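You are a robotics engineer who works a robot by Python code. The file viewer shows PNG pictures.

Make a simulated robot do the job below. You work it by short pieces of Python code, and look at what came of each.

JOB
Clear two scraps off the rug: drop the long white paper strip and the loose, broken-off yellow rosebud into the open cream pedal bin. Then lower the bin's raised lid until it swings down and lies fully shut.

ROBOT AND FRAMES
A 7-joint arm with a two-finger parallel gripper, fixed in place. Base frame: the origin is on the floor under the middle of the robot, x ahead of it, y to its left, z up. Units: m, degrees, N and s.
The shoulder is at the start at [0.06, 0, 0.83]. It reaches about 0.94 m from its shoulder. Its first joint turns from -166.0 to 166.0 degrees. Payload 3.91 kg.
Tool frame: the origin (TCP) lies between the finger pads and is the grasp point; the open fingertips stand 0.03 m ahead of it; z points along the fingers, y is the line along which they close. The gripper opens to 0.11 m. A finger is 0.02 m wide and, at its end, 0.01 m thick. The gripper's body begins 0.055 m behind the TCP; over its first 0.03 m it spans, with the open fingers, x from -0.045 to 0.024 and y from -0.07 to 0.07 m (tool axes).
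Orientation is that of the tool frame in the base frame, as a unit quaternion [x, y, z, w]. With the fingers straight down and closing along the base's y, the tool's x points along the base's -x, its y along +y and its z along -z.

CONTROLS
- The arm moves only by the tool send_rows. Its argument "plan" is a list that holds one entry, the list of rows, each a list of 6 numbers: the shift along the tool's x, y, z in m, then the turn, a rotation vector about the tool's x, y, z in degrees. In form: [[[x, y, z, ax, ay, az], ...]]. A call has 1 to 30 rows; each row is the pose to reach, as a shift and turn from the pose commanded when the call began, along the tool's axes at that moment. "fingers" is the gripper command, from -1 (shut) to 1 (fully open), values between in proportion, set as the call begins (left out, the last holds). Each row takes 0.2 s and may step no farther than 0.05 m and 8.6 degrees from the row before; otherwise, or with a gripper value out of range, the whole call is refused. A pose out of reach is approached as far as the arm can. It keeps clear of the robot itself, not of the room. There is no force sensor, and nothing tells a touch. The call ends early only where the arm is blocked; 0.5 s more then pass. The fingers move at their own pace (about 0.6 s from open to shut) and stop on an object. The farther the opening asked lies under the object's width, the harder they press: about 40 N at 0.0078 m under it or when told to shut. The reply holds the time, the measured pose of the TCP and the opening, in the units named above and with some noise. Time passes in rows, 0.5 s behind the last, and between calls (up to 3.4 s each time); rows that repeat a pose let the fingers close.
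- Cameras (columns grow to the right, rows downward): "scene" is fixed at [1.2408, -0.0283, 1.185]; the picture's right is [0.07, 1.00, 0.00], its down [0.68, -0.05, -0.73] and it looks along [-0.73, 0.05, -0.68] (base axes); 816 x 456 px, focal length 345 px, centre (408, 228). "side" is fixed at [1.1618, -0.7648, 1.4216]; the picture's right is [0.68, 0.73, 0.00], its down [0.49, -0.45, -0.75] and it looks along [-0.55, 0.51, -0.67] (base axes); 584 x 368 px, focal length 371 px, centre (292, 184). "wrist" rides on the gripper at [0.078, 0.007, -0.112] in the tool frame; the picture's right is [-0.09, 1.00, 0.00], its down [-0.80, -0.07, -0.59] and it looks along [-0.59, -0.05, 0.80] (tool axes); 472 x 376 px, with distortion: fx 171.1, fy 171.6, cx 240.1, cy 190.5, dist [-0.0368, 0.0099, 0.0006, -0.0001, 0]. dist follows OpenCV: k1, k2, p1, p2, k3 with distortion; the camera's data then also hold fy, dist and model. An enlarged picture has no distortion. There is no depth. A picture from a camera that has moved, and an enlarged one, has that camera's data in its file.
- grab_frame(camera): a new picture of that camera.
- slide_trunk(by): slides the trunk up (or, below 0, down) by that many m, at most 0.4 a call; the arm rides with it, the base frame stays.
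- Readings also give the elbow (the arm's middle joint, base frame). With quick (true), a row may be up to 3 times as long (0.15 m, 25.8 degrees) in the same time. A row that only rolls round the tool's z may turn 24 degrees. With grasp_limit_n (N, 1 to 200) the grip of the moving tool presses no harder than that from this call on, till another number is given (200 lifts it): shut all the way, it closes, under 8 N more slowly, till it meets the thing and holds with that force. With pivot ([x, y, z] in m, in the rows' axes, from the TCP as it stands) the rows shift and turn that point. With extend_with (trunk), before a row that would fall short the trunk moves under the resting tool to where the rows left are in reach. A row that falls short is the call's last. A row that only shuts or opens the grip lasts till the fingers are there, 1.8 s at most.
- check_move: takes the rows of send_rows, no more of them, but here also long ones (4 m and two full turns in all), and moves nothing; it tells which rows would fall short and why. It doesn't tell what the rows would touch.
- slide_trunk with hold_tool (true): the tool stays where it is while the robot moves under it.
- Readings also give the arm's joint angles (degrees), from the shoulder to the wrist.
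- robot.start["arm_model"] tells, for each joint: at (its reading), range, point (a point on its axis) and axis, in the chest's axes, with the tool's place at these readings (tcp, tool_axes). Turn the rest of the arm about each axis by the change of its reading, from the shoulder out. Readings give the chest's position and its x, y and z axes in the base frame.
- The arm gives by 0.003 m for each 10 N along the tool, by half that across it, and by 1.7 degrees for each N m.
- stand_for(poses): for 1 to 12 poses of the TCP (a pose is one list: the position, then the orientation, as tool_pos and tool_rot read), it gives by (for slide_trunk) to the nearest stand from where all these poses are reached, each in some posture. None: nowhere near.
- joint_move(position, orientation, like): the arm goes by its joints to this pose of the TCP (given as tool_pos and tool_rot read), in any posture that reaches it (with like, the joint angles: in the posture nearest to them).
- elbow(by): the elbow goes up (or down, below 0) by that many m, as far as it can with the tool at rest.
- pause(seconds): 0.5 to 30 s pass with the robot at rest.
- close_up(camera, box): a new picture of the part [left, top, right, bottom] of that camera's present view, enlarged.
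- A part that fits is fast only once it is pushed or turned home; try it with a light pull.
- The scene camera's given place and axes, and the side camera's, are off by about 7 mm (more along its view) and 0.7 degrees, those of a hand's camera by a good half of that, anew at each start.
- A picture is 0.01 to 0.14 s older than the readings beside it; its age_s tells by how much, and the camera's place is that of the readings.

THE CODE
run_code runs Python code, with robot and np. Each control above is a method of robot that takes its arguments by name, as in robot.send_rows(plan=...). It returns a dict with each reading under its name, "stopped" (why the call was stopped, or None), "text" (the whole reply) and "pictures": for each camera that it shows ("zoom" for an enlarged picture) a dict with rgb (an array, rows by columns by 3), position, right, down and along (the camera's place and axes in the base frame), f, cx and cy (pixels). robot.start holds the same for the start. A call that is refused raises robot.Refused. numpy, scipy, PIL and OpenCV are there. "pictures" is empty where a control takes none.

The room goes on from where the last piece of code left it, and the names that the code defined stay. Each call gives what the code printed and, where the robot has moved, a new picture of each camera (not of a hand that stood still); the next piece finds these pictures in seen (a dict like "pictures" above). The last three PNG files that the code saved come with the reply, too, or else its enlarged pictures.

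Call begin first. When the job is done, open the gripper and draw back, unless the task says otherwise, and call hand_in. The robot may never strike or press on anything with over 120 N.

Request:
begin()

```text
The code runs in /workdir/runs/start0.
t: 0.0
tool_pos: [0.5171, 0.0917, 0.8565]
tool_rot: [0.001, 1.0, 0.0, 0.0]
gripper_width: 0.1099
joint angles: [-12.6, 15.7, -1.5, 102.4, 0.5, 61.9, 10.9]
elbow: [0.1984, 0.0278, 1.1876]
trunk travel left (down, up): [-0.275, 0.335]
chest position: [-0.0002, 0.0, 0.8382]
chest axes: [[1.0, -0.0002, 0.0002], [0.0002, 1.0, 0.0002], [-0.0002, -0.0002, 1.0]]
at 0 s; pictures: scene, wrist, side
```

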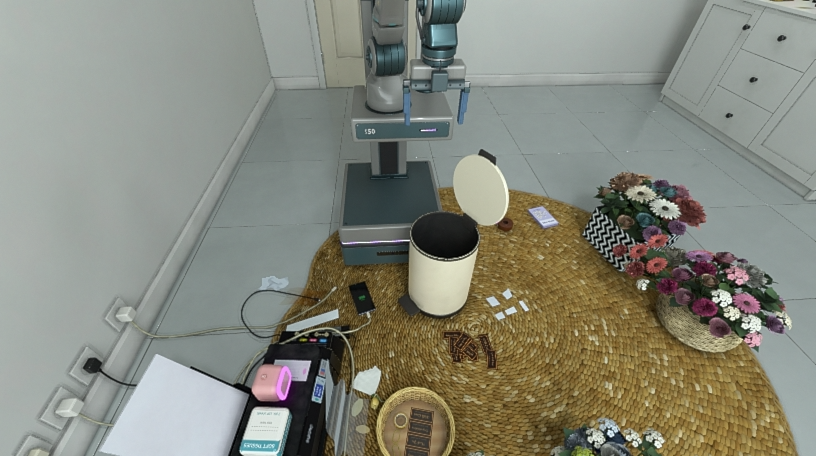

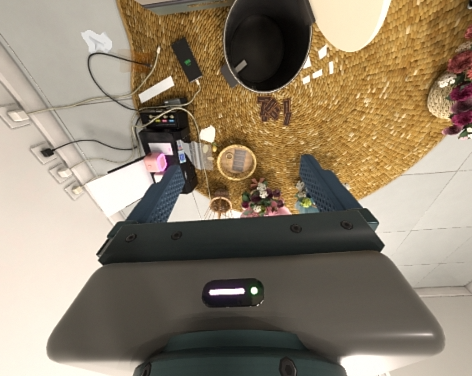

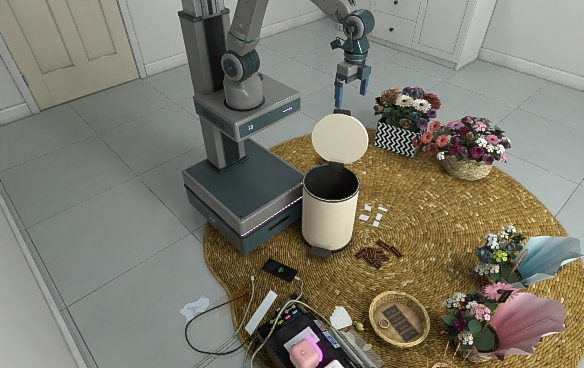

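```python
print(robot.start.keys())
print(robot.start['arm_model'])
from PIL import Image
def cu(cam, box, name):
    r = robot.close_up(camera=cam, box=box)
    p = r['pictures']['zoom']
    Image.fromarray(p['rgb']).save(name)
    print(name, p['rgb'].shape, {k:v for k,v in p.items() if k!='rgb'})
    return p
z1=cu('scene',[250,260,430,440],'z1.png')
z2=cu('scene',[380,130,560,340],'z2.png')
z3=cu('side',[220,240,420,368],'z3.png')
```

```text
dict_keys(['stopped', 'text', 't', 'tool_pos', 'tool_rot', 'gripper_width', 'joint angles', 'elbow', 'trunk travel left (down, up)', 'chest position', 'chest axes', 'pictures', 'arm_model'])
{'at': [-12.57, 15.66, -1.47, 102.43, 0.47, 61.91, 10.95], 'range': [[-164.0, 164.0], [-84.0, 118.0], [-147.0, 147.0], [2.0, 147.0], [-164.0, 164.0], [-115.0, 115.0], [-172.0, 172.0]], 'point': [[0.0601, 0.0001, -0.1679], [0.0601, 0.0002, -0.0079], [0.0902, 0.0069, 0.1019], [0.1961, 0.0295, 0.3477], [0.3105, 0.0519, 0.3283], [0.5166, 0.0918, 0.2162], [0.5166, 0.0918, 0.1462]], 'axis': [[-0.0002, -0.0002, -1.0], [-0.2176, 0.976, -0.0002], [0.2637, 0.0589, 0.9628], [-0.1934, 0.9811, -0.0071], [0.8661, 0.1674, -0.471], [-0.1896, 0.9819, 0.0001], [-0.0002, 0.0001, -1.0]], 'slides': [False, False, False, False, False, False, False], 'tcp': [0.5166, 0.0918, 0.0112], 'tool_axes': [[-1.0, 0.0003, 0.0002], [0.0003, 1.0, 0.0001], [-0.0002, 0.0001, -1.0]]}
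z1.png (456, 816, 3) {'position': array([ 1.2408, -0.0283,  1.185 ]), 'right': array([0.0683, 0.9977, 0.    ]), 'down': array([ 0.6795, -0.0465, -0.7322]), 'along': array([-0.7305,  0.05  , -0.6811]), 'f': 873.1, 'cx': 580.3, 'cy': -81.1, 'age_s': 0.113}
z2.png (456, 816, 3) {'position': array([ 1.2408, -0.0283,  1.185 ]), 'right': array([0.0683, 0.9977, 0.    ]), 'down': array([ 0.6795, -0.0465, -0.7322]), 'along': array([-0.7305,  0.05  , -0.6811]), 'f': 748.4, 'cx': 273.4, 'cy': 212.8, 'age_s': 0.113}
z3.png (368, 584, 3) {'position': array([ 1.1618, -0.7648,  1.4216]), 'right': array([0.6798, 0.7334, 0.    ]), 'down': array([ 0.4887, -0.453 , -0.7456]), 'along': array([-0.5468,  0.5069, -0.6663]), 'f': 1065.7, 'cx': 211.5, 'cy': -161.0, 'age_s': 0.104}
at 0 s; pictures: z1.png, z2.png, z3.png
```

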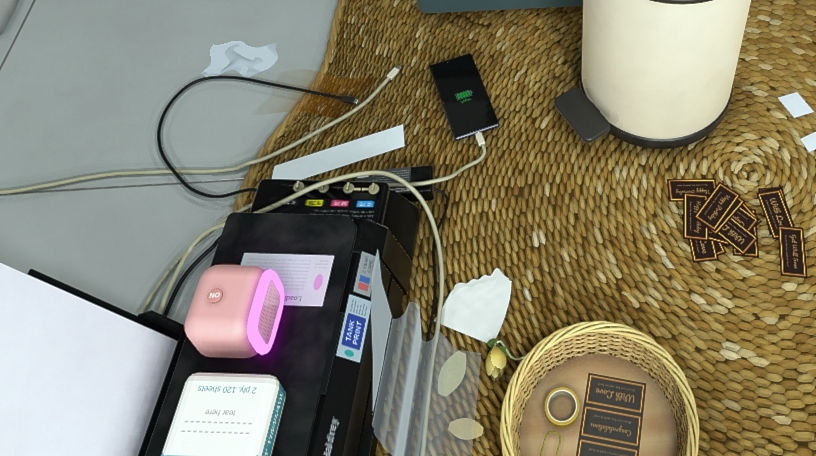

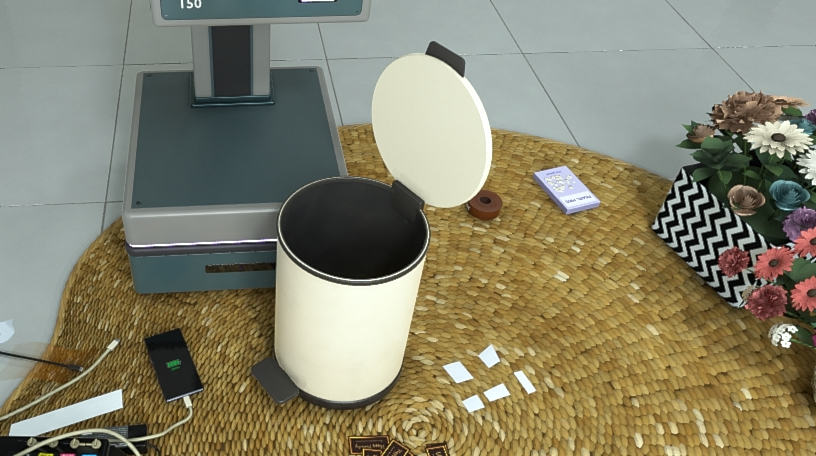

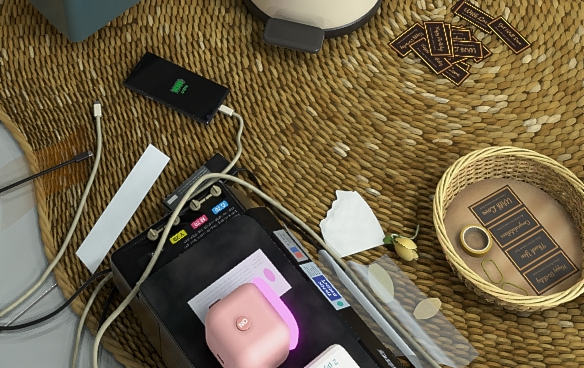

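```python
z4=cu('scene',[340,360,420,430],'z4.png')
z5=cu('side',[320,295,400,355],'z5.png')
z6=cu('side',[225,270,305,345],'z6.png')
```

```text
z4.png (456, 816, 3) {'position': array([ 1.2408, -0.0283,  1.185 ]), 'right': array([0.0683, 0.9977, 0.    ]), 'down': array([ 0.6795, -0.0465, -0.7322]), 'along': array([-0.7305,  0.05  , -0.6811]), 'f': 2245.1, 'cx': 590.4, 'cy': -859.9, 'age_s': 0.113}
z5.png (368, 584, 3) {'position': array([ 1.1618, -0.7648,  1.4216]), 'right': array([0.6798, 0.7334, 0.    ]), 'down': array([ 0.4887, -0.453 , -0.7456]), 'along': array([-0.5468,  0.5069, -0.6663]), 'f': 2273.4, 'cx': -125.1, 'cy': -680.8, 'age_s': 0.104}
z6.png (368, 584, 3) {'position': array([ 1.1618, -0.7648,  1.4216]), 'right': array([0.6798, 0.7334, 0.    ]), 'down': array([ 0.4887, -0.453 , -0.7456]), 'along': array([-0.5468,  0.5069, -0.6663]), 'f': 1818.7, 'cx': 424.5, 'cy': -422.0, 'age_s': 0.104}
at 0 s; pictures: z4.png, z5.png, z6.png
```

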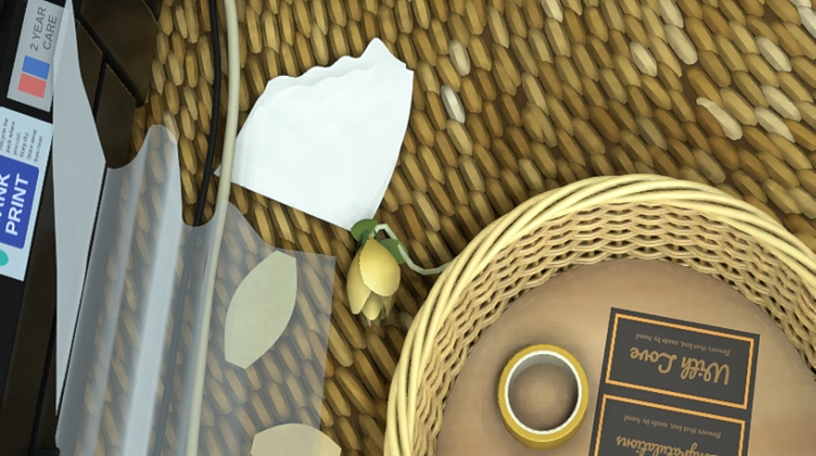

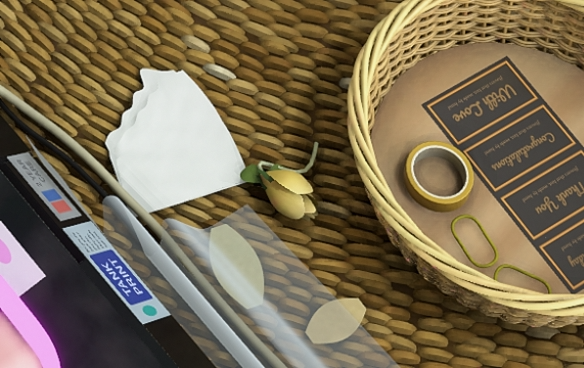

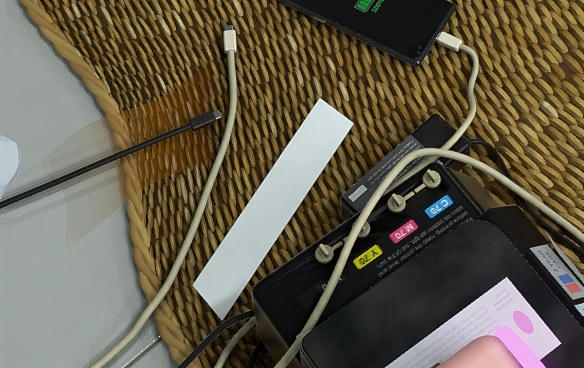

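```python
z7=cu('side',[280,100,420,270],'z7.png')
z8=cu('side',[400,200,584,368],'z8.png')
z9=cu('wrist',[130,0,330,220],'z9.png')
```

```text
z7.png (368, 584, 3) {'position': array([ 1.1618, -0.7648,  1.4216]), 'right': array([0.6798, 0.7334, 0.    ]), 'down': array([ 0.4887, -0.453 , -0.7456]), 'along': array([-0.5468,  0.5069, -0.6663]), 'f': 802.4, 'cx': 166.4, 'cy': 181.8, 'age_s': 0.104}
z8.png (368, 584, 3) {'position': array([ 1.1618, -0.7648,  1.4216]), 'right': array([0.6798, 0.7334, 0.    ]), 'down': array([ 0.4887, -0.453 , -0.7456]), 'along': array([-0.5468,  0.5069, -0.6663]), 'f': 811.9, 'cx': -55.6, 'cy': -35.0, 'age_s': 0.104}
z9.png (376, 472, 3) {'position': array([0.4388, 0.0993, 0.9675]), 'right': array([ 8.720e-02,  9.962e-01, -4.000e-04]), 'down': array([ 0.8009, -0.0698,  0.5948]), 'along': array([ 0.5925, -0.0521, -0.8039]), 'f': 283.8, 'cx': 253.2, 'cy': 326.8, 'age_s': 0.019}
at 0 s; pictures: z7.png, z8.png, z9.png
```

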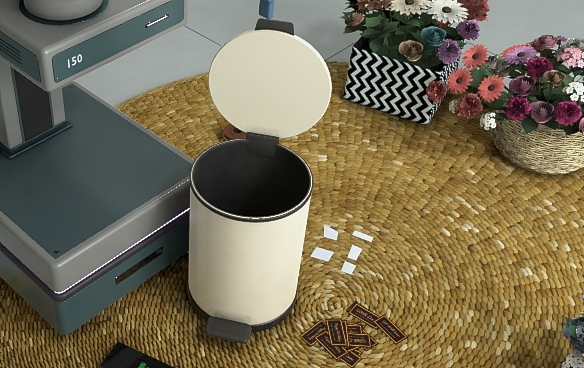

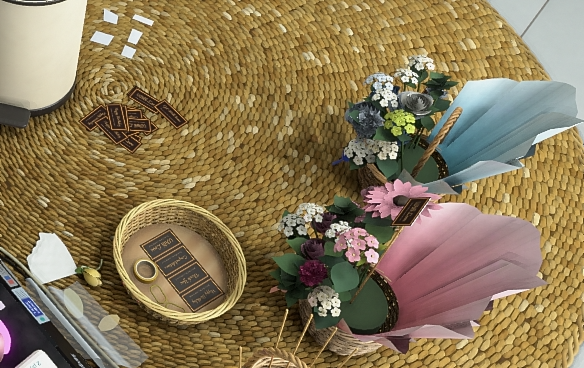

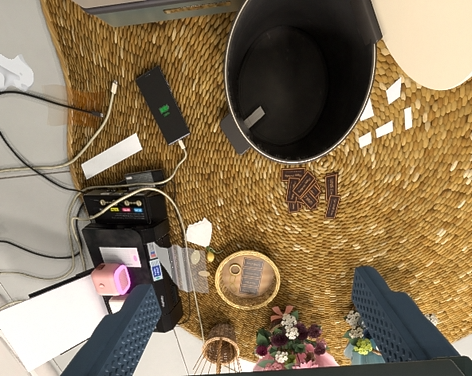

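```python
import cv2
from scipy.spatial.transform import Rotation as Rot
np.set_printoptions(precision=4, suppress=True)
def ray(p,u,v):
    if 'dist' in p and p['dist'] is not None:
        K=np.array([[p['f'],0,p['cx']],[0,p.get('fy',p['f']),p['cy']],[0,0,1]])
        x,y=cv2.undistortPoints(np.array([[[u,v]]],float),K,np.array(p['dist'],float))[0,0]
    else:
        x=(u-p['cx'])/p['f']; y=(v-p['cy'])/p['f']
    d=np.array(p['along'])+x*np.array(p['right'])+y*np.array(p['down'])
    return np.array(p['position']), d/np.linalg.norm(d)
def onz(p,u,v,z=0.0):
    o,d=ray(p,u,v); return o+d*(z-o[2])/d[2]
def tri(*obs):
    A=np.zeros((3,3));b=np.zeros(3);rs=[]
    for p,u,v in obs:
        o,d=ray(p,u,v);M=np.eye(3)-np.outer(d,d);A+=M;b+=M@o;rs.append((o,M))
    X=np.linalg.solve(A,b)
    return X,[round(float(np.linalg.norm(M@(X-o))),4) for o,M in rs]
def proj(p,X):
    d=np.array(X)-p['position'];x=d@p['right'];y=d@p['down'];z=d@p['along']
    x/=z;y/=z
    if 'dist' in p and p['dist'] is not None:
        k1,k2,p1,p2,k3=p['dist'];r2=x*x+y*y;s=1+k1*r2+k2*r2*r2+k3*r2**3
        x,y=x*s+2*p1*x*y+p2*(r2+2*x*x), y*s+p1*(r2+2*y*y)+2*p2*x*y
    return np.array([p['cx']+p['f']*x,p['cy']+p.get('fy',p['f'])*y])
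print('strip corners')
print(tri((z1,403,124),(z6,320,98),(z9,135,133)))
print(tri((z1,405,147),(z6,353,124),(z9,142,149)))
print(tri((z1,277,165),(z6,193,286),(z9,83,164)))
print(tri((z6,221,320),(z9,86,179)))
print('bud', tri((z4,374,275),(z5,291,194),(z9,210,257)))
print('stem end', tri((z4,445,268),(z5,316,143)))
print('tape', tri((z4,543,390),(z5,440,170),(z9,235,269)))
print('lid tab', tri((z2,447,51),(z7,275,21)))
print('hinge', tri((z2,408,192),(z7,262,136)))
print('pedal', tri((z2,274,381),(z7,228,327)))
print('speaker', tri((z1,214,295),(z3,243,322)))
print('printer corner', tri((z1,259,181),(z6,253,288)))
print('phone', tri((z1,464,96),(z3,177,86),(z9,165,108)))
print('paper bit', tri((z2,458,372),(z7,322,254),(z9,365,139)))
```

```text
strip corners
(array([ 0.449 , -0.2369,  0.0249]), [0.0136, 0.0062, 0.0095])
(array([ 0.4871, -0.2312,  0.021 ]), [0.0136, 0.0056, 0.0096])
(array([ 0.5073, -0.4198,  0.0175]), [0.0154, 0.0051, 0.0118])
(array([ 0.546 , -0.4169,  0.0126]), [0.0011, 0.0011])
bud (array([ 0.816 , -0.0918,  0.0388]), [0.013, 0.0073, 0.009])
stem end (array([ 0.822 , -0.0681,  0.0749]), [0.0022, 0.0022])
tape (array([ 0.8704, -0.0111,  0.0373]), [0.0141, 0.0091, 0.0092])
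lid tab (array([0.3349, 0.2791, 0.6414]), [0.0055, 0.0055])
hinge (array([0.3561, 0.2491, 0.3974]), [0.0042, 0.0042])
pedal (array([0.4979, 0.0243, 0.1041]), [0.0038, 0.0038])
speaker (array([ 0.8074, -0.3899,  0.2577]), [0.0006, 0.0006])
printer corner (array([ 0.5974, -0.4142,  0.1348]), [0.0003, 0.0003])
phone (array([ 0.4025, -0.1414,  0.0272]), [0.0156, 0.0055, 0.0113])
paper bit (array([0.4972, 0.3558, 0.0927]), [0.0101, 0.0181, 0.0272])
at 0 s; pictures: none, as the robot has not moved
```

```python
S={'last':robot.start}
def upd(r):
    S['last']=r; return r
def cur():
    r=S['last']; return np.array(r['tool_pos'],float), Rot.from_quat(r['tool_rot'])
def show(r=None):
    r=r or S['last']
    print('t',r['t'],'pos',np.array(r['tool_pos']),'rot',np.array(r['tool_rot']),'w',r['gripper_width'],'stop',r['stopped'])
    print('  q',r['joint angles'],'elbow',r['elbow'],'trunk',r['trunk travel left (down, up)'])
def Rdown(yaw=0,tilt=0,roll=0):
    # yaw about base z; tilt: fingers lean toward the (yawed) +x ; roll about tool z
    R0=Rot.from_matrix(np.array([[-1,0,0],[0,1,0],[0,0,-1]]).T)
    return Rot.from_euler('z',yaw,degrees=True)*Rot.from_euler('y',-tilt,degrees=True)*R0*Rot.from_euler('z',roll,degrees=True)
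def rows_to(P,R,step=0.03,ang=6.0,base=None,frm=None,nmin=1):
    p0,R0=base or cur()
    pa,Ra=frm or (p0,R0)
    P=np.array(P,float)
    rv=(Ra.inv()*R).as_rotvec()
    n=max(nmin,int(np.ceil(np.linalg.norm(P-pa)/step)),int(np.ceil(np.degrees(np.linalg.norm(rv))/ang)))
    rows=[]
    for i in range(1,n+1):
        s=i/n
        p=pa+(P-pa)*s; Ri=Ra*Rot.from_rotvec(rv*s)
        rows.append([float(v) for v in list(R0.inv().apply(p-p0))+list(np.degrees((R0.inv()*Ri).as_rotvec()))])
    return rows
S['cmd']=None
def cmd():
    return S['cmd'] if S['cmd'] is not None else cur()
def go(P,R=None,step=0.03,ang=6.0,verbose=True,**kw):
    p0,R0=cmd()
    if R is None: R=R0
    P=np.array(P,float)
    while True:
        p0,R0=cmd()
        rows=rows_to(P,R,step,ang,base=(p0,R0))
        part=rows[:30]
        r=upd(robot.send_rows(plan=[part],**kw))
        l=part[-1]
        S['cmd']=(p0+R0.apply(l[:3]),R0*Rot.from_rotvec(np.radians(l[3:])))
        if r['stopped']:
            print('STOPPED',r['text']); S['cmd']=None; break
        if len(rows)<=30: break
    if verbose:
        show(); pm,Rm=cur(); print('  err',pm-P,round(np.degrees((Rm.inv()*R).magnitude()),2))
    return r
def chk(P,R):
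    rows=rows_to(P,R,step=0.1,ang=20,base=cmd())
    r=robot.check_move(plan=[rows]); print(r['text']); return r
print(robot.stand_for(poses=[[0.49,-0.31,0.04]+list(Rdown(-73).as_quat())])['text'])
for t in [0,20,30,40,50]:
    print(t,robot.stand_for(poses=[[0.81,-0.09,0.04]+list(Rdown(-7,t).as_quat())])['text'])
chk([0.45,-0.25,0.6],Rdown(0))
```

```text
by: -0.2
0 by: None
20 by: None
30 by: None
40 by: None
50 by: None
every row is in reach
at 0 s; pictures: scene, wrist, side
```

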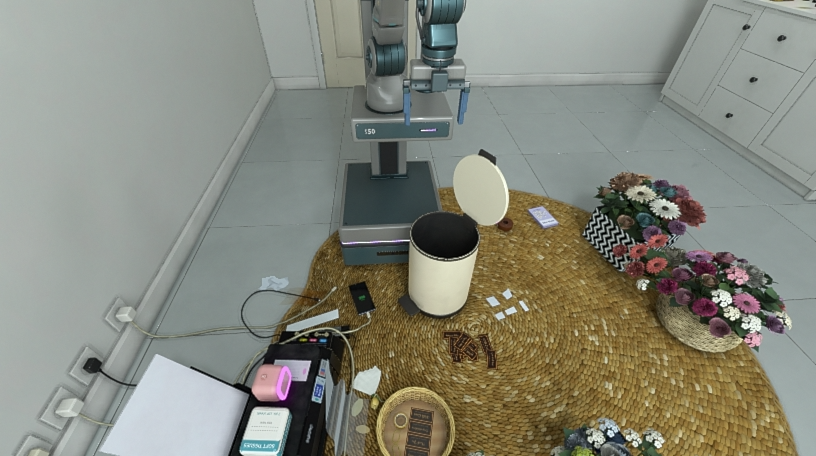

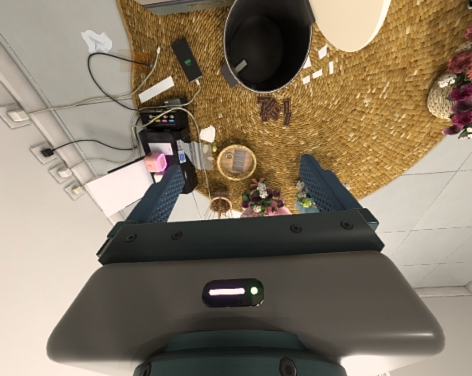

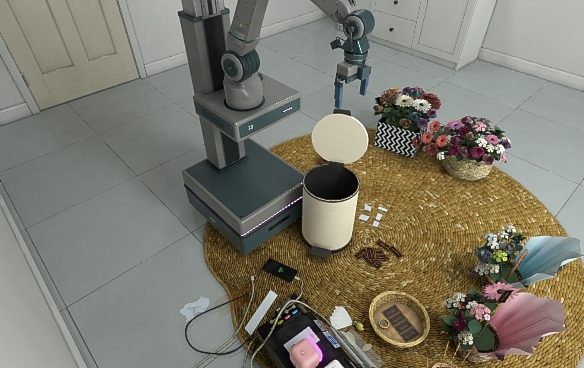

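```python
go([0.45,-0.25,0.80],Rdown(0))
r=upd(robot.slide_trunk(by=-0.27)); S['cmd']=None; show()
print(r['text'])
```

```text
t 4.0 pos [ 0.4517 -0.2506  0.8003] rot [0.001 1.    0.001 0.   ] w 0.1099 stop None
  q [20.8, 19.9, -14.3, 107.4, 6.0, 53.5, -37.9] elbow [0.2087, -0.0685, 1.1732] trunk [-0.275, 0.335]
  err [ 0.0017 -0.0006  0.0003] 0.16
t 7.8 pos [ 0.4525 -0.2499  0.5304] rot [0.001 1.    0.001 0.   ] w 0.1099 stop None
  q [20.6, 20.0, -14.6, 107.5, 6.2, 53.2, -38.1] elbow [0.2129, -0.0639, 0.9061] trunk [-0.005, 0.605]
t: 7.8
tool_pos: [0.4525, -0.2499, 0.5304]
tool_rot: [0.001, 1.0, 0.001, 0.0]
gripper_width: 0.1099
joint angles: [20.6, 20.0, -14.6, 107.5, 6.2, 53.2, -38.1]
elbow: [0.2129, -0.0639, 0.9061]
trunk travel left (down, up): [-0.005, 0.605]
chest position: [0.0005, -0.0008, 0.5699]
chest axes: [[1.0, 0.0, 0.0003], [0.0, 1.0, 0.0004], [-0.0003, -0.0004, 1.0]]
at 8 s; pictures: scene, wrist, side
```

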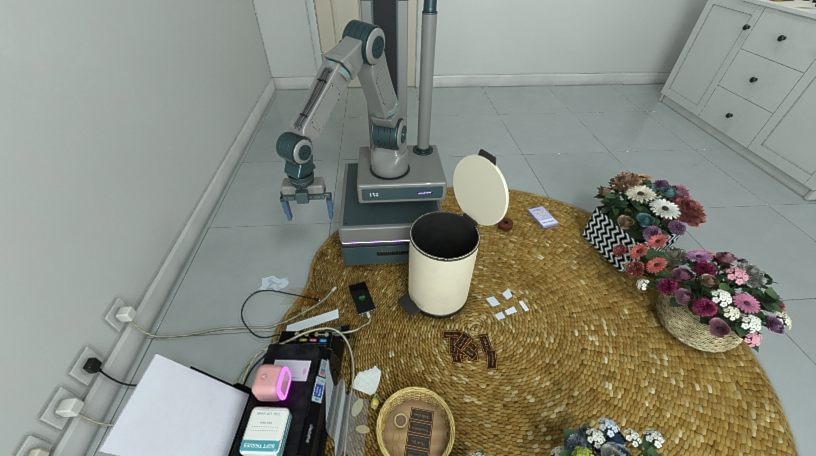

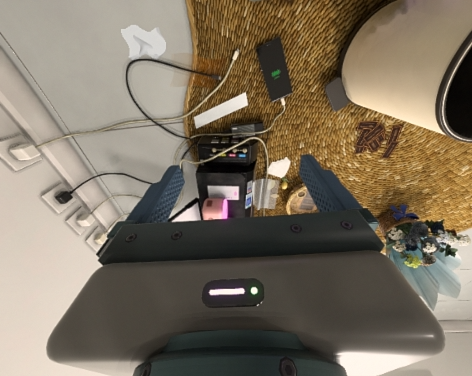

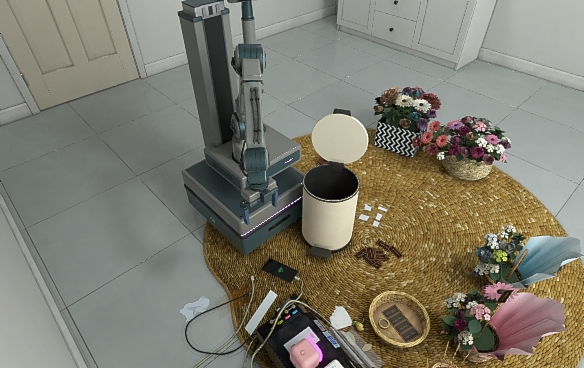

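```python
V={}
def wshot(name,box):
    r=robot.close_up(camera='wrist',box=box); p=r['pictures']['zoom']
    p=dict(p); p['tp'],p['tR']=cur(); p['tp']=np.array(r.get('tool_pos',p['tp']))
    V[name]=p; Image.fromarray(p['rgb']).save(name+'.png'); return p
def wat(name,X,half=60):
    p=robot.grab_frame(camera='wrist')['pictures']['wrist']
    u,v=proj(p,X); h=half*376/472
    box=[int(max(0,u-half)),int(max(0,v-h)),int(min(472,u+half)),int(min(376,v+h))]
    return wshot(name,box)
print({k:v for k,v in seen['wrist'].items() if k!='rgb'})
wat('a1',[0.5,-0.32,0.015],60)
wat('a2',[0.81,-0.09,0.02],35)
go([0.44,-0.30,0.28],Rdown(0))
wat('a3',[0.5,-0.32,0.015],80)
```

```text
{'position': array([ 0.3734, -0.2412,  0.6407]), 'right': array([0.0875, 0.9962, 0.0013]), 'down': array([ 0.8009, -0.0711,  0.5946]), 'along': array([ 0.5925, -0.0509, -0.804 ]), 'f': 171.1, 'cx': 240.1, 'cy': 190.5, 'fy': 171.6, 'dist': array([-0.0368,  0.0099,  0.0006, -0.0001,  0.    ]), 'model': 'radial', 'age_s': 0.046}
t 10.1 pos [ 0.4372 -0.3016  0.279 ] rot [0.001 1.    0.001 0.   ] w 0.1099 stop None
  q [33.2, 49.1, -6.9, 108.0, 13.2, 23.6, -49.8] elbow [0.3164, -0.1745, 0.7799] trunk [-0.005, 0.605]
  err [-0.0028 -0.0016 -0.001 ] 0.16
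at 10 s; pictures: scene, wrist, side, a1.png, a2.png, a3.png
```

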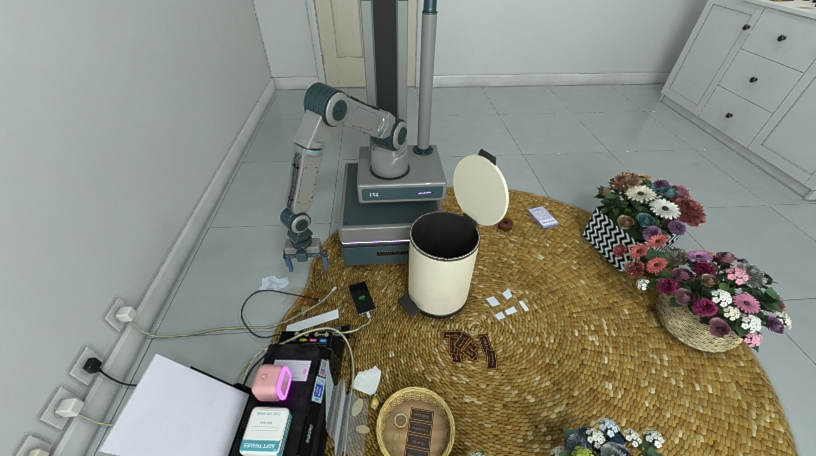

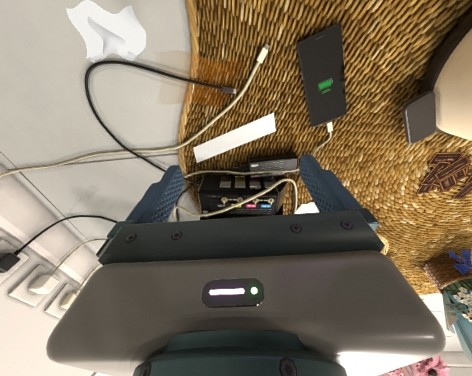

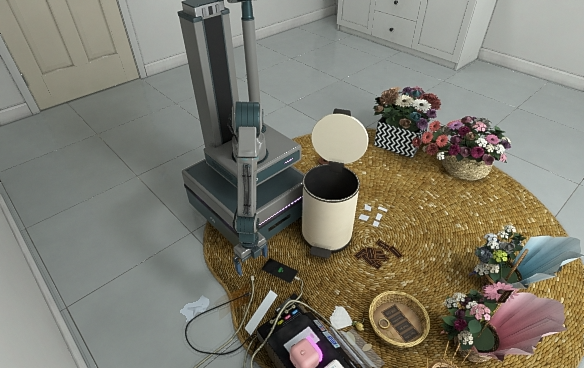

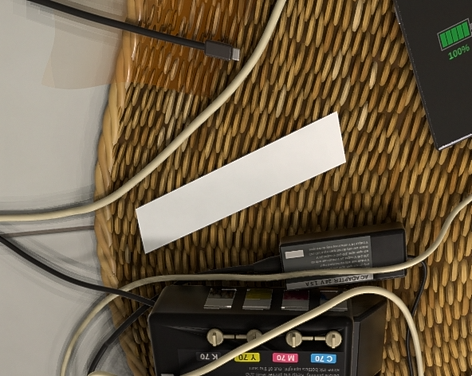

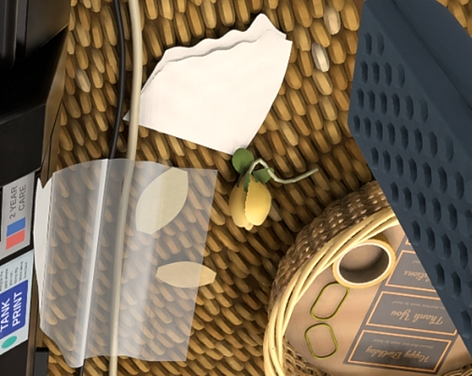

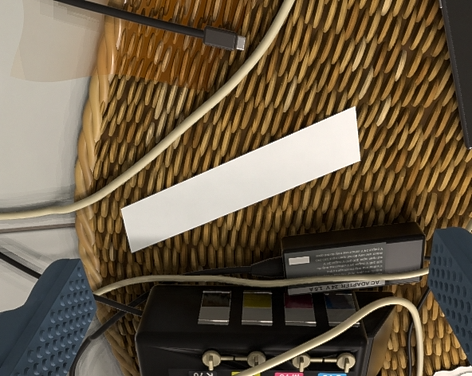

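```python
S['cmd']=None
go([0.50,-0.16,0.28],Rdown(0,0))
wat('a4',[0.5,-0.32,0.015],80)
go([0.66,-0.11,0.28],Rdown(0,0))
wat('a5',[0.81,-0.09,0.02],50)
wshot('a6',[100,20,380,240])
```

```text
t 11.7 pos [ 0.5013 -0.1581  0.2795] rot [-0.004  1.    -0.001  0.   ] w 0.1099 stop None
  q [12.0, 48.1, -9.5, 111.0, 18.6, 22.3, -36.1] elbow [0.3564, -0.0716, 0.7853] trunk [-0.005, 0.605]
  err [ 0.0013  0.0019 -0.0005] 0.47
t 13.4 pos [ 0.6611 -0.1083  0.2818] rot [-0.004  1.     0.    -0.001] w 0.1099 stop None
  q [2.2, 61.5, -13.2, 77.5, 16.9, 43.1, -21.6] elbow [0.4116, -0.0231, 0.7106] trunk [-0.005, 0.605]
  err [0.0011 0.0017 0.0018] 0.47
at 13 s; pictures: scene, wrist, side, a4.png, a5.png, a6.png
```

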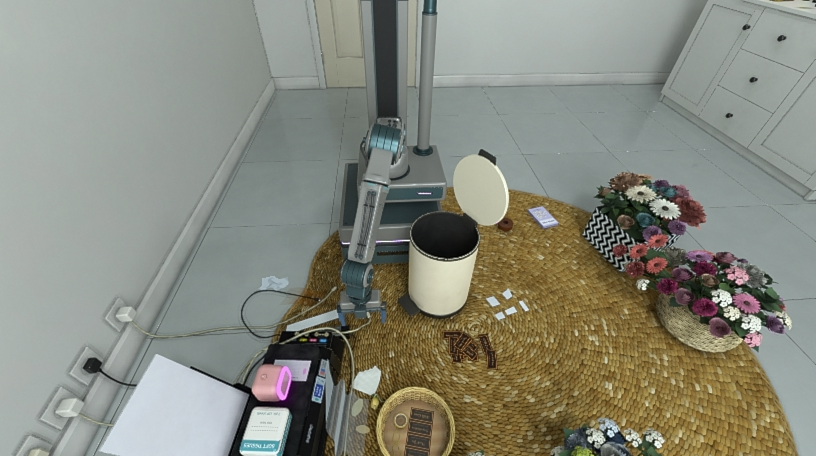

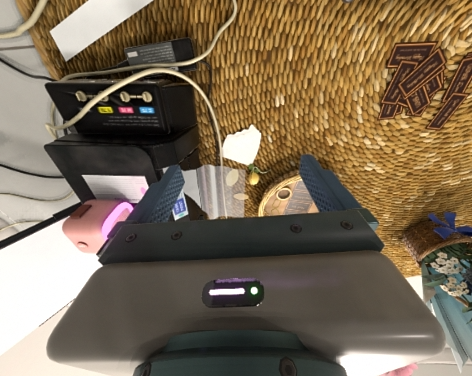

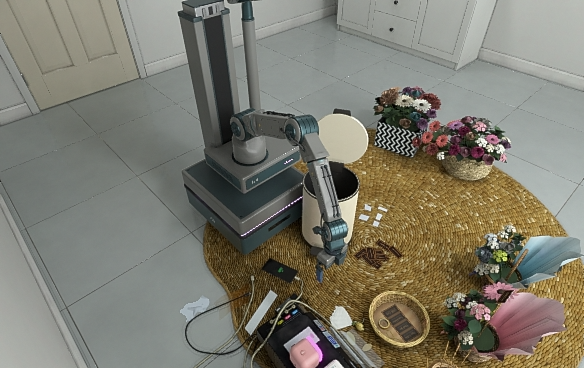

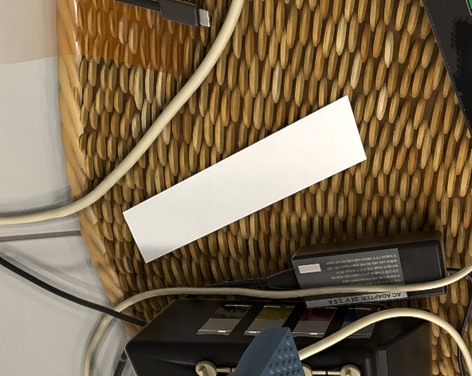

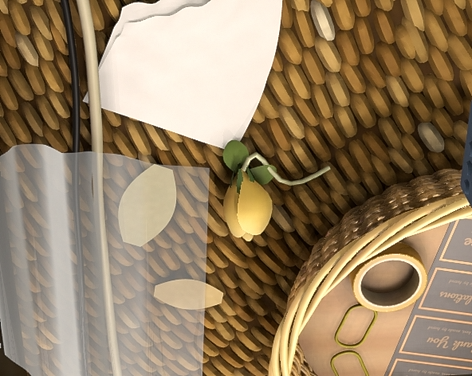

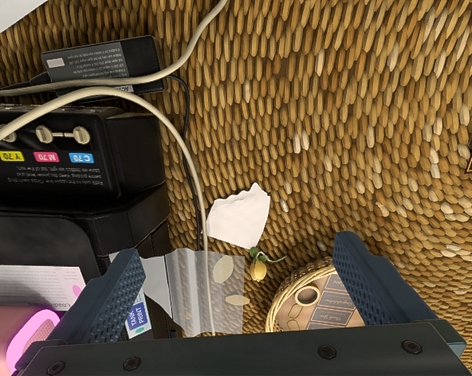

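```python
a1,a2,a3,a4,a5,a6=[V['a%d'%i] for i in range(1,7)]
C=[tri((a1,337,111),(a3,355,106),(a4,347,95)),
tri((a1,345,162),(a3,360,160),(a4,367,159)),
tri((a1,145,253),(a3,131,253),(a4,146,263)),
tri((a1,136,209),(a3,121,208),(a4,122,213))]
for c in C: print(c)
print('adapter', tri((a1,294,253),(a3,299,260),(a4,310,267)))
print('knob', tri((a1,215,338),(a3,210,359),(a4,206,372)))
print('plug', tri((a1,236,54),(a3,241,43),(a4,204,17)))
print('bud centre', tri((a2,250,203),(a5,247,208)), tri((a2,250,203),(a5,247,208),(z5,291,194)))
print('bud tip', tri((a2,249,229),(a5,247,240)))
print('stem end', tri((a2,317,169),(a5,329,166)),tri((a2,317,169),(a5,329,166),(z5,316,143)))
print('stem bend', tri((a2,258,160),(a5,256,155)))
print('sheet corner', tri((a2,218,169),(a5,210,167)), tri((a2,218,169),(a5,210,167),(z5,247,205)))
for z in [0.01,0.02,0.03]:
    print(z,onz(a5,247,208,z),onz(a2,250,203,z),onz(z5,291,194,z),onz(z4,374,275,z))
```

```text
(array([ 0.4456, -0.2297,  0.0101]), [0.0013, 0.0006, 0.0008])
(array([ 0.4851, -0.2247,  0.0079]), [0.0009, 0.0003, 0.0007])
(array([ 0.5454, -0.4166,  0.0107]), [0.0011, 0.001, 0.0007])
(array([ 0.5057, -0.415 ,  0.0119]), [0.0009, 0.001, 0.0011])
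adapter (array([ 0.5492, -0.2757,  0.0397]), [0.001, 0.0009, 0.0004])
knob (array([ 0.5981, -0.3496,  0.0976]), [0.0013, 0.0013, 0.001])
plug (array([ 0.3988, -0.3065,  0.015 ]), [0.0011, 0.0006, 0.0006])
bud centre (array([ 0.8156, -0.0847,  0.0261]), [0.001, 0.001]) (array([ 0.8176, -0.0832,  0.0242]), [0.0016, 0.0017, 0.0027])
bud tip (array([ 0.8313, -0.0858,  0.0335]), [0.001, 0.001])
stem end (array([ 0.8021, -0.0391,  0.0114]), [0.0006, 0.0006]) (array([ 0.8031, -0.0375,  0.0112]), [0.0015, 0.0018, 0.003])
stem bend (array([ 0.7922, -0.0781,  0.011 ]), [0.0009, 0.0009])
sheet corner (array([ 0.799 , -0.1031,  0.0082]), [0.001, 0.001]) (array([ 0.7992, -0.1021,  0.0089]), [0.0016, 0.0014, 0.0023])
0.01 [ 0.8269 -0.0844  0.01  ] [ 0.826  -0.0805  0.01  ] [ 0.8148 -0.0735  0.01  ] [ 0.8009 -0.1062  0.01  ]
0.02 [ 0.8205 -0.0848  0.02  ] [ 0.8188 -0.083   0.02  ] [ 0.8172 -0.0784  0.02  ] [ 0.8046 -0.1055  0.02  ]
0.03 [ 0.8142 -0.0852  0.03  ] [ 0.8116 -0.0856  0.03  ] [ 0.8197 -0.0833  0.03  ] [ 0.8084 -0.1048  0.03  ]
at 13 s; pictures: none, as the robot has not moved
```

```python
for t in [30,35,40,45,50]:
    R=Rdown(-6.3,t); tip=np.array([0.817,-0.084,0.018]); P=tip-R.apply([0,0,0.03])
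    print(t,P,robot.stand_for(poses=[list(P)+list(R.as_quat())])['text']); chk(P,R)
go([0.50,-0.20,0.28],Rdown(-30))
go([0.485,-0.285,0.17],Rdown(-72.3),fingers=0.0)
wat('b1',[0.495,-0.32,0.01],110)
```

```text
30 [ 0.8021 -0.0824  0.044 ] by: None
every row is in reach
35 [ 0.7999 -0.0821  0.0426] by: None
every row is in reach
40 [ 0.7978 -0.0819  0.041 ] by: None
every row is in reach
45 [ 0.7959 -0.0817  0.0392] by: None
every row is in reach
50 [ 0.7942 -0.0815  0.0373] by: None
every row is in reach
t 15.3 pos [ 0.5013 -0.1996  0.278 ] rot [ 0.256  0.967 -0.001  0.003] w 0.1099 stop None
  q [12.9, 49.7, -14.4, 108.1, 26.4, 25.2, -16.8] elbow [0.3663, -0.0779, 0.7763] trunk [-0.005, 0.605]
  err [ 0.0013  0.0004 -0.002 ] 0.5
t 17.2 pos [ 0.4892 -0.2852  0.1688] rot [ 0.589  0.808 -0.001 -0.001] w 0.0549 stop None
  q [19.3, 67.8, -19.0, 94.8, 44.4, 25.3, 4.0] elbow [0.4008, -0.1318, 0.6695] trunk [-0.005, 0.605]
  err [ 0.0042 -0.0002 -0.0012] 0.2
at 17 s; pictures: scene, wrist, side, b1.png
```

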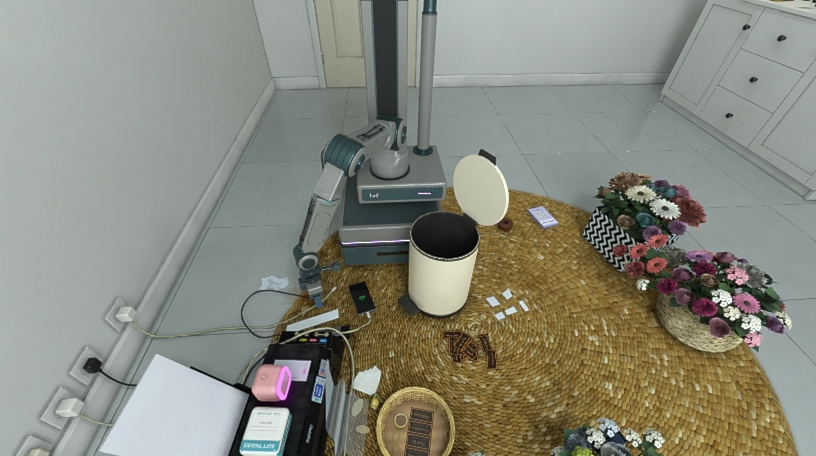

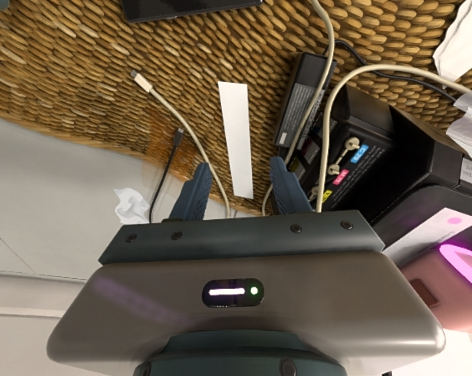

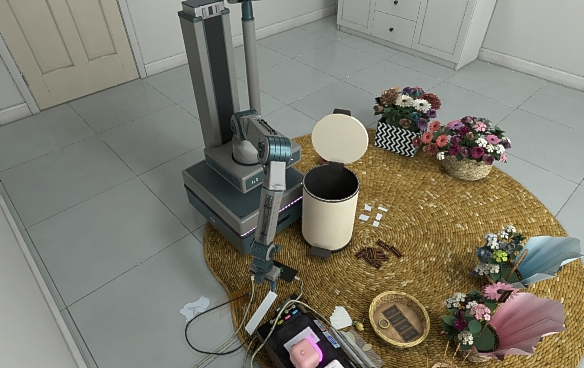

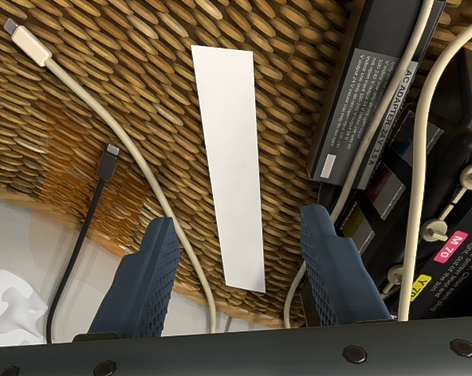

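```python
b1=V['b1']
C=[tri((a1,337,111),(a3,355,106),(a4,347,95),(b1,191,45)),
tri((a1,345,162),(a3,360,160),(a4,367,159),(b1,253,51)),
tri((a1,145,253),(a3,131,253),(a4,146,263),(b1,265,292)),
tri((a1,136,209),(a3,121,208),(a4,122,213),(b1,225,284))]
for c in C: print(c)
for uv in [(191,45),(253,51),(265,292),(225,284)]: print(onz(b1,*uv,0.010))
p,R=cur()
for s in [-1,1]:
  for dx in [-0.01,0,0.01]:
    print(s,dx,proj(b1,p+R.apply([dx,s*0.0275,0.03])))
wshot('b2',[205,65,265,113])
wshot('b3',[180,140,300,235])
cu('scene',[275,295,355,345],'b4.png')
```

```text
(array([ 0.4455, -0.2296,  0.0105]), [0.0013, 0.0007, 0.0008, 0.0002])
(array([ 0.4849, -0.2246,  0.0082]), [0.0007, 0.0006, 0.0009, 0.0005])
(array([ 0.5459, -0.4172,  0.0084]), [0.001, 0.0013, 0.001, 0.0013])
(array([ 0.5059, -0.4155,  0.0097]), [0.0007, 0.0008, 0.0018, 0.0017])
[ 0.4452 -0.2296  0.01  ]
[ 0.4845 -0.2241  0.01  ]
[ 0.5446 -0.4145  0.01  ]
[ 0.5047 -0.4135  0.01  ]
-1 -0.01 [182.5176 257.1963]
-1 0 [178.5548 238.9809]
-1 0.01 [174.2928 219.3896]
1 -0.01 [299.4159 248.4547]
1 0 [299.7129 229.588 ]
1 0.01 [300.0328 209.2695]
b4.png (456, 816, 3) {'position': array([ 1.2408, -0.0283,  1.185 ]), 'right': array([0.0683, 0.9977, 0.    ]), 'down': array([ 0.6795, -0.0465, -0.7322]), 'along': array([-0.7305,  0.05  , -0.6811]), 'f': 3143.1, 'cx': 1256.2, 'cy': -611.0, 'age_s': 0.132}
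at 17 s; pictures: b2.png, b3.png, b4.png
```

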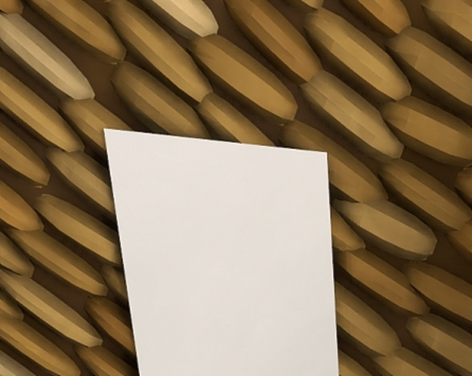

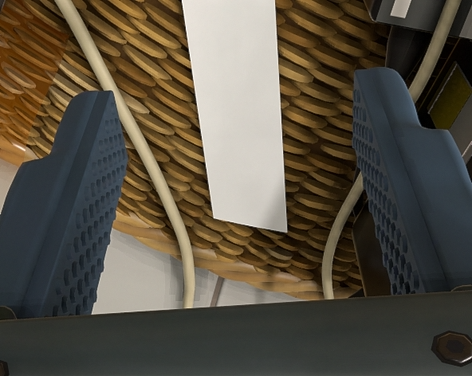

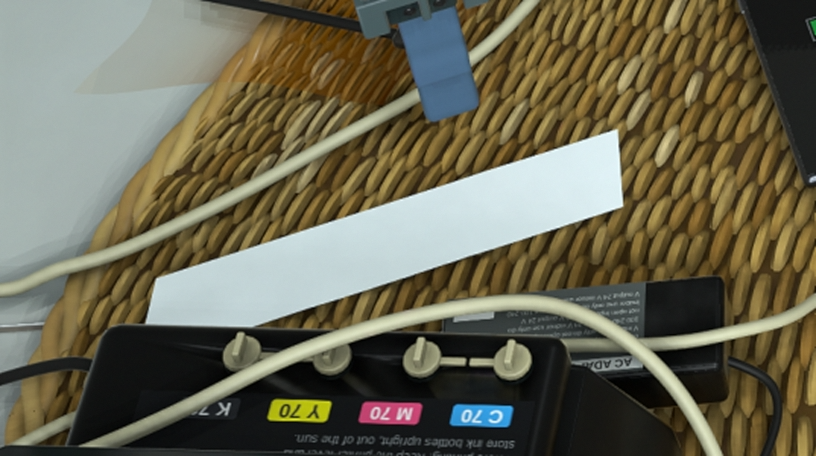

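```python
print('adapter corners',onz(b1,309,178,0.04),onz(b1,364,2,0.04), tri((a3,283,240),(a4,293,255),(b1,309,178)))
A,B,Cc,D=[c[0] for c in C]
m0=(A+B)/2; m1=(Cc+D)/2; u=(m1-m0); u[2]=0; L=np.linalg.norm(u); u/=L
print(L,u,np.degrees(np.arctan2(u[1],u[0])))
G=m0+u*0.06; print(G)
S['cmd']=None
Rs=Rdown(-72.3)
go([G[0],G[1],0.075],Rs,step=0.02,fingers=0.02)
wshot('c1',[150,70,330,213])
c1=V['c1']
```

```text
adapter corners [ 0.5393 -0.2861  0.04  ] [ 0.5353 -0.1875  0.04  ] (array([ 0.5416, -0.2895,  0.0267]), [0.004, 0.0024, 0.0017])
0.1987077445583504 [ 0.3055 -0.9522  0.    ] -72.21032058861766
[ 0.4835 -0.2843  0.0094]
t 19.2 pos [ 0.4817 -0.2839  0.0787] rot [ 0.589  0.808 -0.001  0.   ] w 0.0559 stop None
  q [22.8, 79.3, -14.7, 86.7, 45.8, 20.1, 2.5] elbow [0.4057, -0.1555, 0.5931] trunk [-0.005, 0.605]
  err [-0.0018  0.0004  0.0037] 0.17
at 19 s; pictures: scene, wrist, side, c1.png
```

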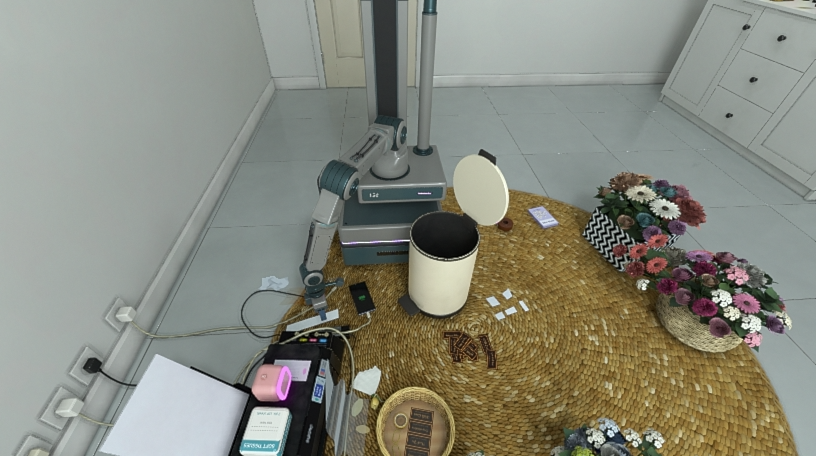

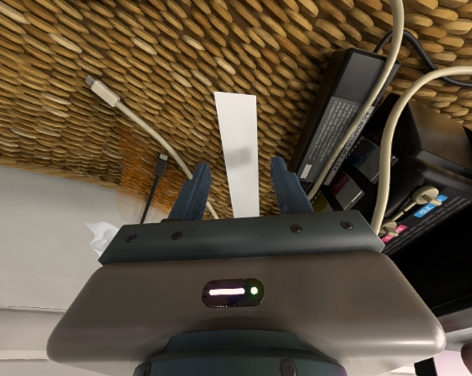

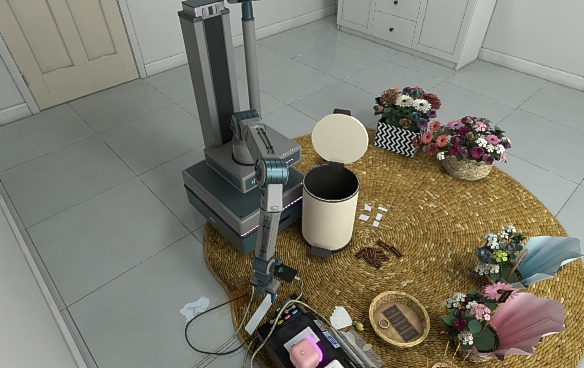

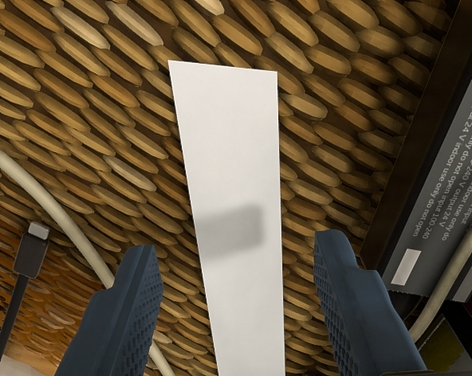

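```python
def avg(n=5,verbose=True):
    ps=[];qs=[];ws=[]
    for i in range(n):
        r=upd(robot.pause(seconds=0.5)); ps.append(r['tool_pos']); qs.append(r['tool_rot']); ws.append(r['gripper_width'])
    ps=np.array(ps); Rm=Rot.from_quat(qs).mean()
    if verbose: print('avg',ps.mean(0),'sd',ps.std(0),'w',round(np.mean(ws),4),'toolz',Rm.apply([0,0,1]))
    return ps.mean(0),Rm
pm,Rm=avg(6)
S['cmd']=(pm,Rm)
for uv in [(168,60),(277,71)]: print(onz(c1,*uv,0.0095))
for uv in [(215,375),(284,375),(195,225),(281,225)]:
    X=onz(c1,*uv,0.0095); print(X, Rm.inv().apply(X-pm))
go([G[0],G[1],0.052],Rs,step=0.01)
avg(4)
```

```text
avg [ 0.4817 -0.2839  0.0787] sd [0. 0. 0.] w 0.0559 toolz [-0.0012 -0.0016 -1.    ]
[ 0.4443 -0.2297  0.0095]
[ 0.4831 -0.2244  0.0095]
[ 0.4907 -0.378   0.0095] [-0.0922 -0.0204  0.0693]
[ 0.5288 -0.3693  0.0095] [-0.0956  0.0186  0.0693]
[ 0.4643 -0.2901  0.0095] [-0.0004 -0.0183  0.0692]
[ 0.5013 -0.2816  0.0095] [-0.0038  0.0195  0.0692]
t 23.3 pos [ 0.4835 -0.2855  0.0509] rot [ 0.589  0.808 -0.001  0.   ] w 0.0559 stop None
  q [23.3, 83.3, -14.3, 82.8, 45.8, 19.8, 3.1] elbow [0.41, -0.1585, 0.5704] trunk [-0.005, 0.605]
  err [-0.     -0.0012 -0.0011] 0.17
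avg [ 0.483  -0.2849  0.0499] sd [0. 0. 0.] w 0.0559 toolz [ 0.     -0.0025 -1.    ]
at 25 s; pictures: scene, wrist, side
```

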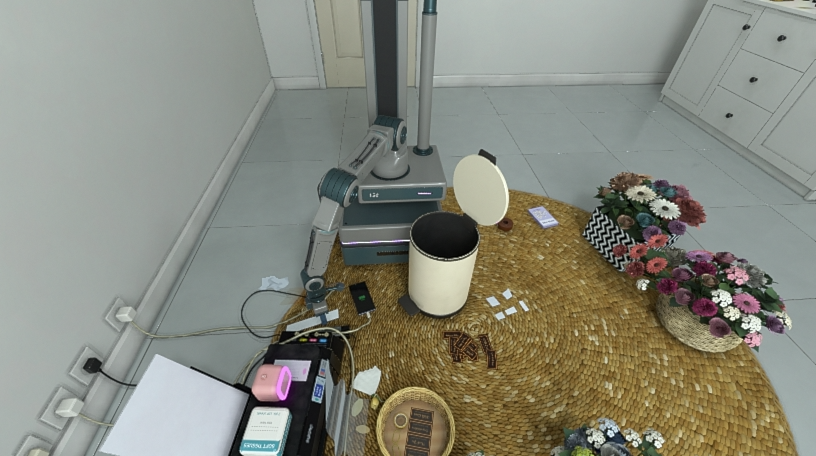

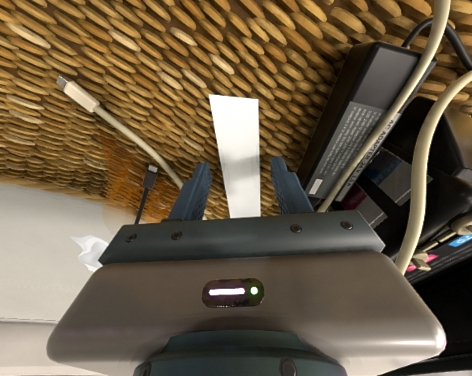

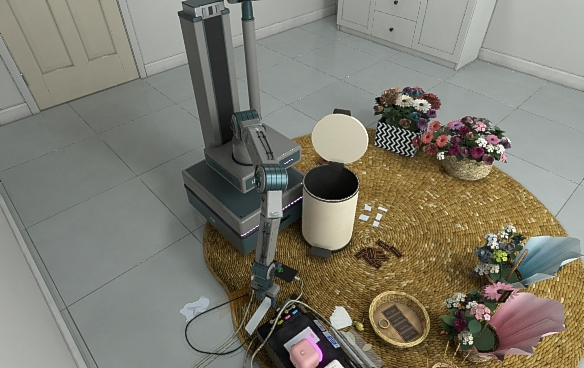

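```python
from scipy.optimize import least_squares
def wz(box=[100,0,330,183]):
    return robot.close_up(camera='wrist',box=box)['pictures']['zoom']
def ego(pa,pb,z=0.008,mask=None):
    ga=cv2.cvtColor(pa['rgb'],cv2.COLOR_RGB2GRAY); gb=cv2.cvtColor(pb['rgb'],cv2.COLOR_RGB2GRAY)
    if mask is None:
        mask=np.zeros_like(ga); mask[10:280,10:-10]=255
    pts=cv2.goodFeaturesToTrack(ga,400,0.02,8,mask=mask)
    p2,st,er=cv2.calcOpticalFlowPyrLK(ga,gb,pts,None,winSize=(25,25),maxLevel=3)
    ok=st[:,0]==1; pts=pts[ok,0]; p2=p2[ok,0]
    X=np.array([onz(pa,u,v,z) for u,v in pts])
    Rc=np.array([pa['right'],pa['down'],pa['along']]); tp=cur()[0]
    def res(x):
        Rr=Rot.from_rotvec(x[3:]); pos=tp+x[:3]+Rr.apply(pa['position']-tp)
        d=(X-pos)@Rr.apply(Rc).T
        return (np.c_[pb['cx']+pb['f']*d[:,0]/d[:,2],pb['cy']+pb['f']*d[:,1]/d[:,2]]-p2).ravel()
    s=least_squares(res,np.zeros(6),loss='soft_l1',f_scale=0.3)
    return s.x[:3],np.degrees(s.x[3:]),np.median(np.abs(s.fun))
pa=wz()
z=0.052
for i in range(8):
    z-=0.002
    go([G[0],G[1],z],Rs,verbose=False)
    pb=wz(); d,a,e=ego(pa,pb); pa=pb
    print(round(z,4),cur()[0],'moved mm',d*1000,'deg',a,round(e,2))
    if i>1 and d[2]>-0.0007: break
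```

```text
0.05 [ 0.4824 -0.2845  0.0493] moved mm [-0.0018 -0.0535 -1.4222] deg [0.1172 0.0859 0.0231] 0.21
0.048 [ 0.4822 -0.2855  0.0477] moved mm [-0.2998  0.154  -1.7221] deg [-0.184  -0.17   -0.0335] 0.36
0.046 [ 0.4831 -0.2849  0.0429] moved mm [ 1.009  -0.0221 -2.4955] deg [0.1191 0.058  0.0117] 0.15
0.044 [ 0.4839 -0.2853  0.0416] moved mm [ 0.1349 -0.1364 -2.2511] deg [-0.0928 -0.138   0.0058] 0.08
0.042 [ 0.484  -0.2849  0.041 ] moved mm [-0.071   0.02   -1.1837] deg [-0.0102 -0.0176 -0.0083] 0.07
0.04 [ 0.4839 -0.284   0.0387] moved mm [ 0.2224  0.8757 -2.2052] deg [0.088  0.0922 0.009 ] 0.12
0.038 [ 0.484  -0.2841  0.0382] moved mm [ 0.1581 -0.112  -0.6856] deg [0.1114 0.0017 0.0274] 0.09
at 29 s; pictures: scene, wrist, side, 081_zoom.png, 083_zoom.png, 085_zoom.png
```

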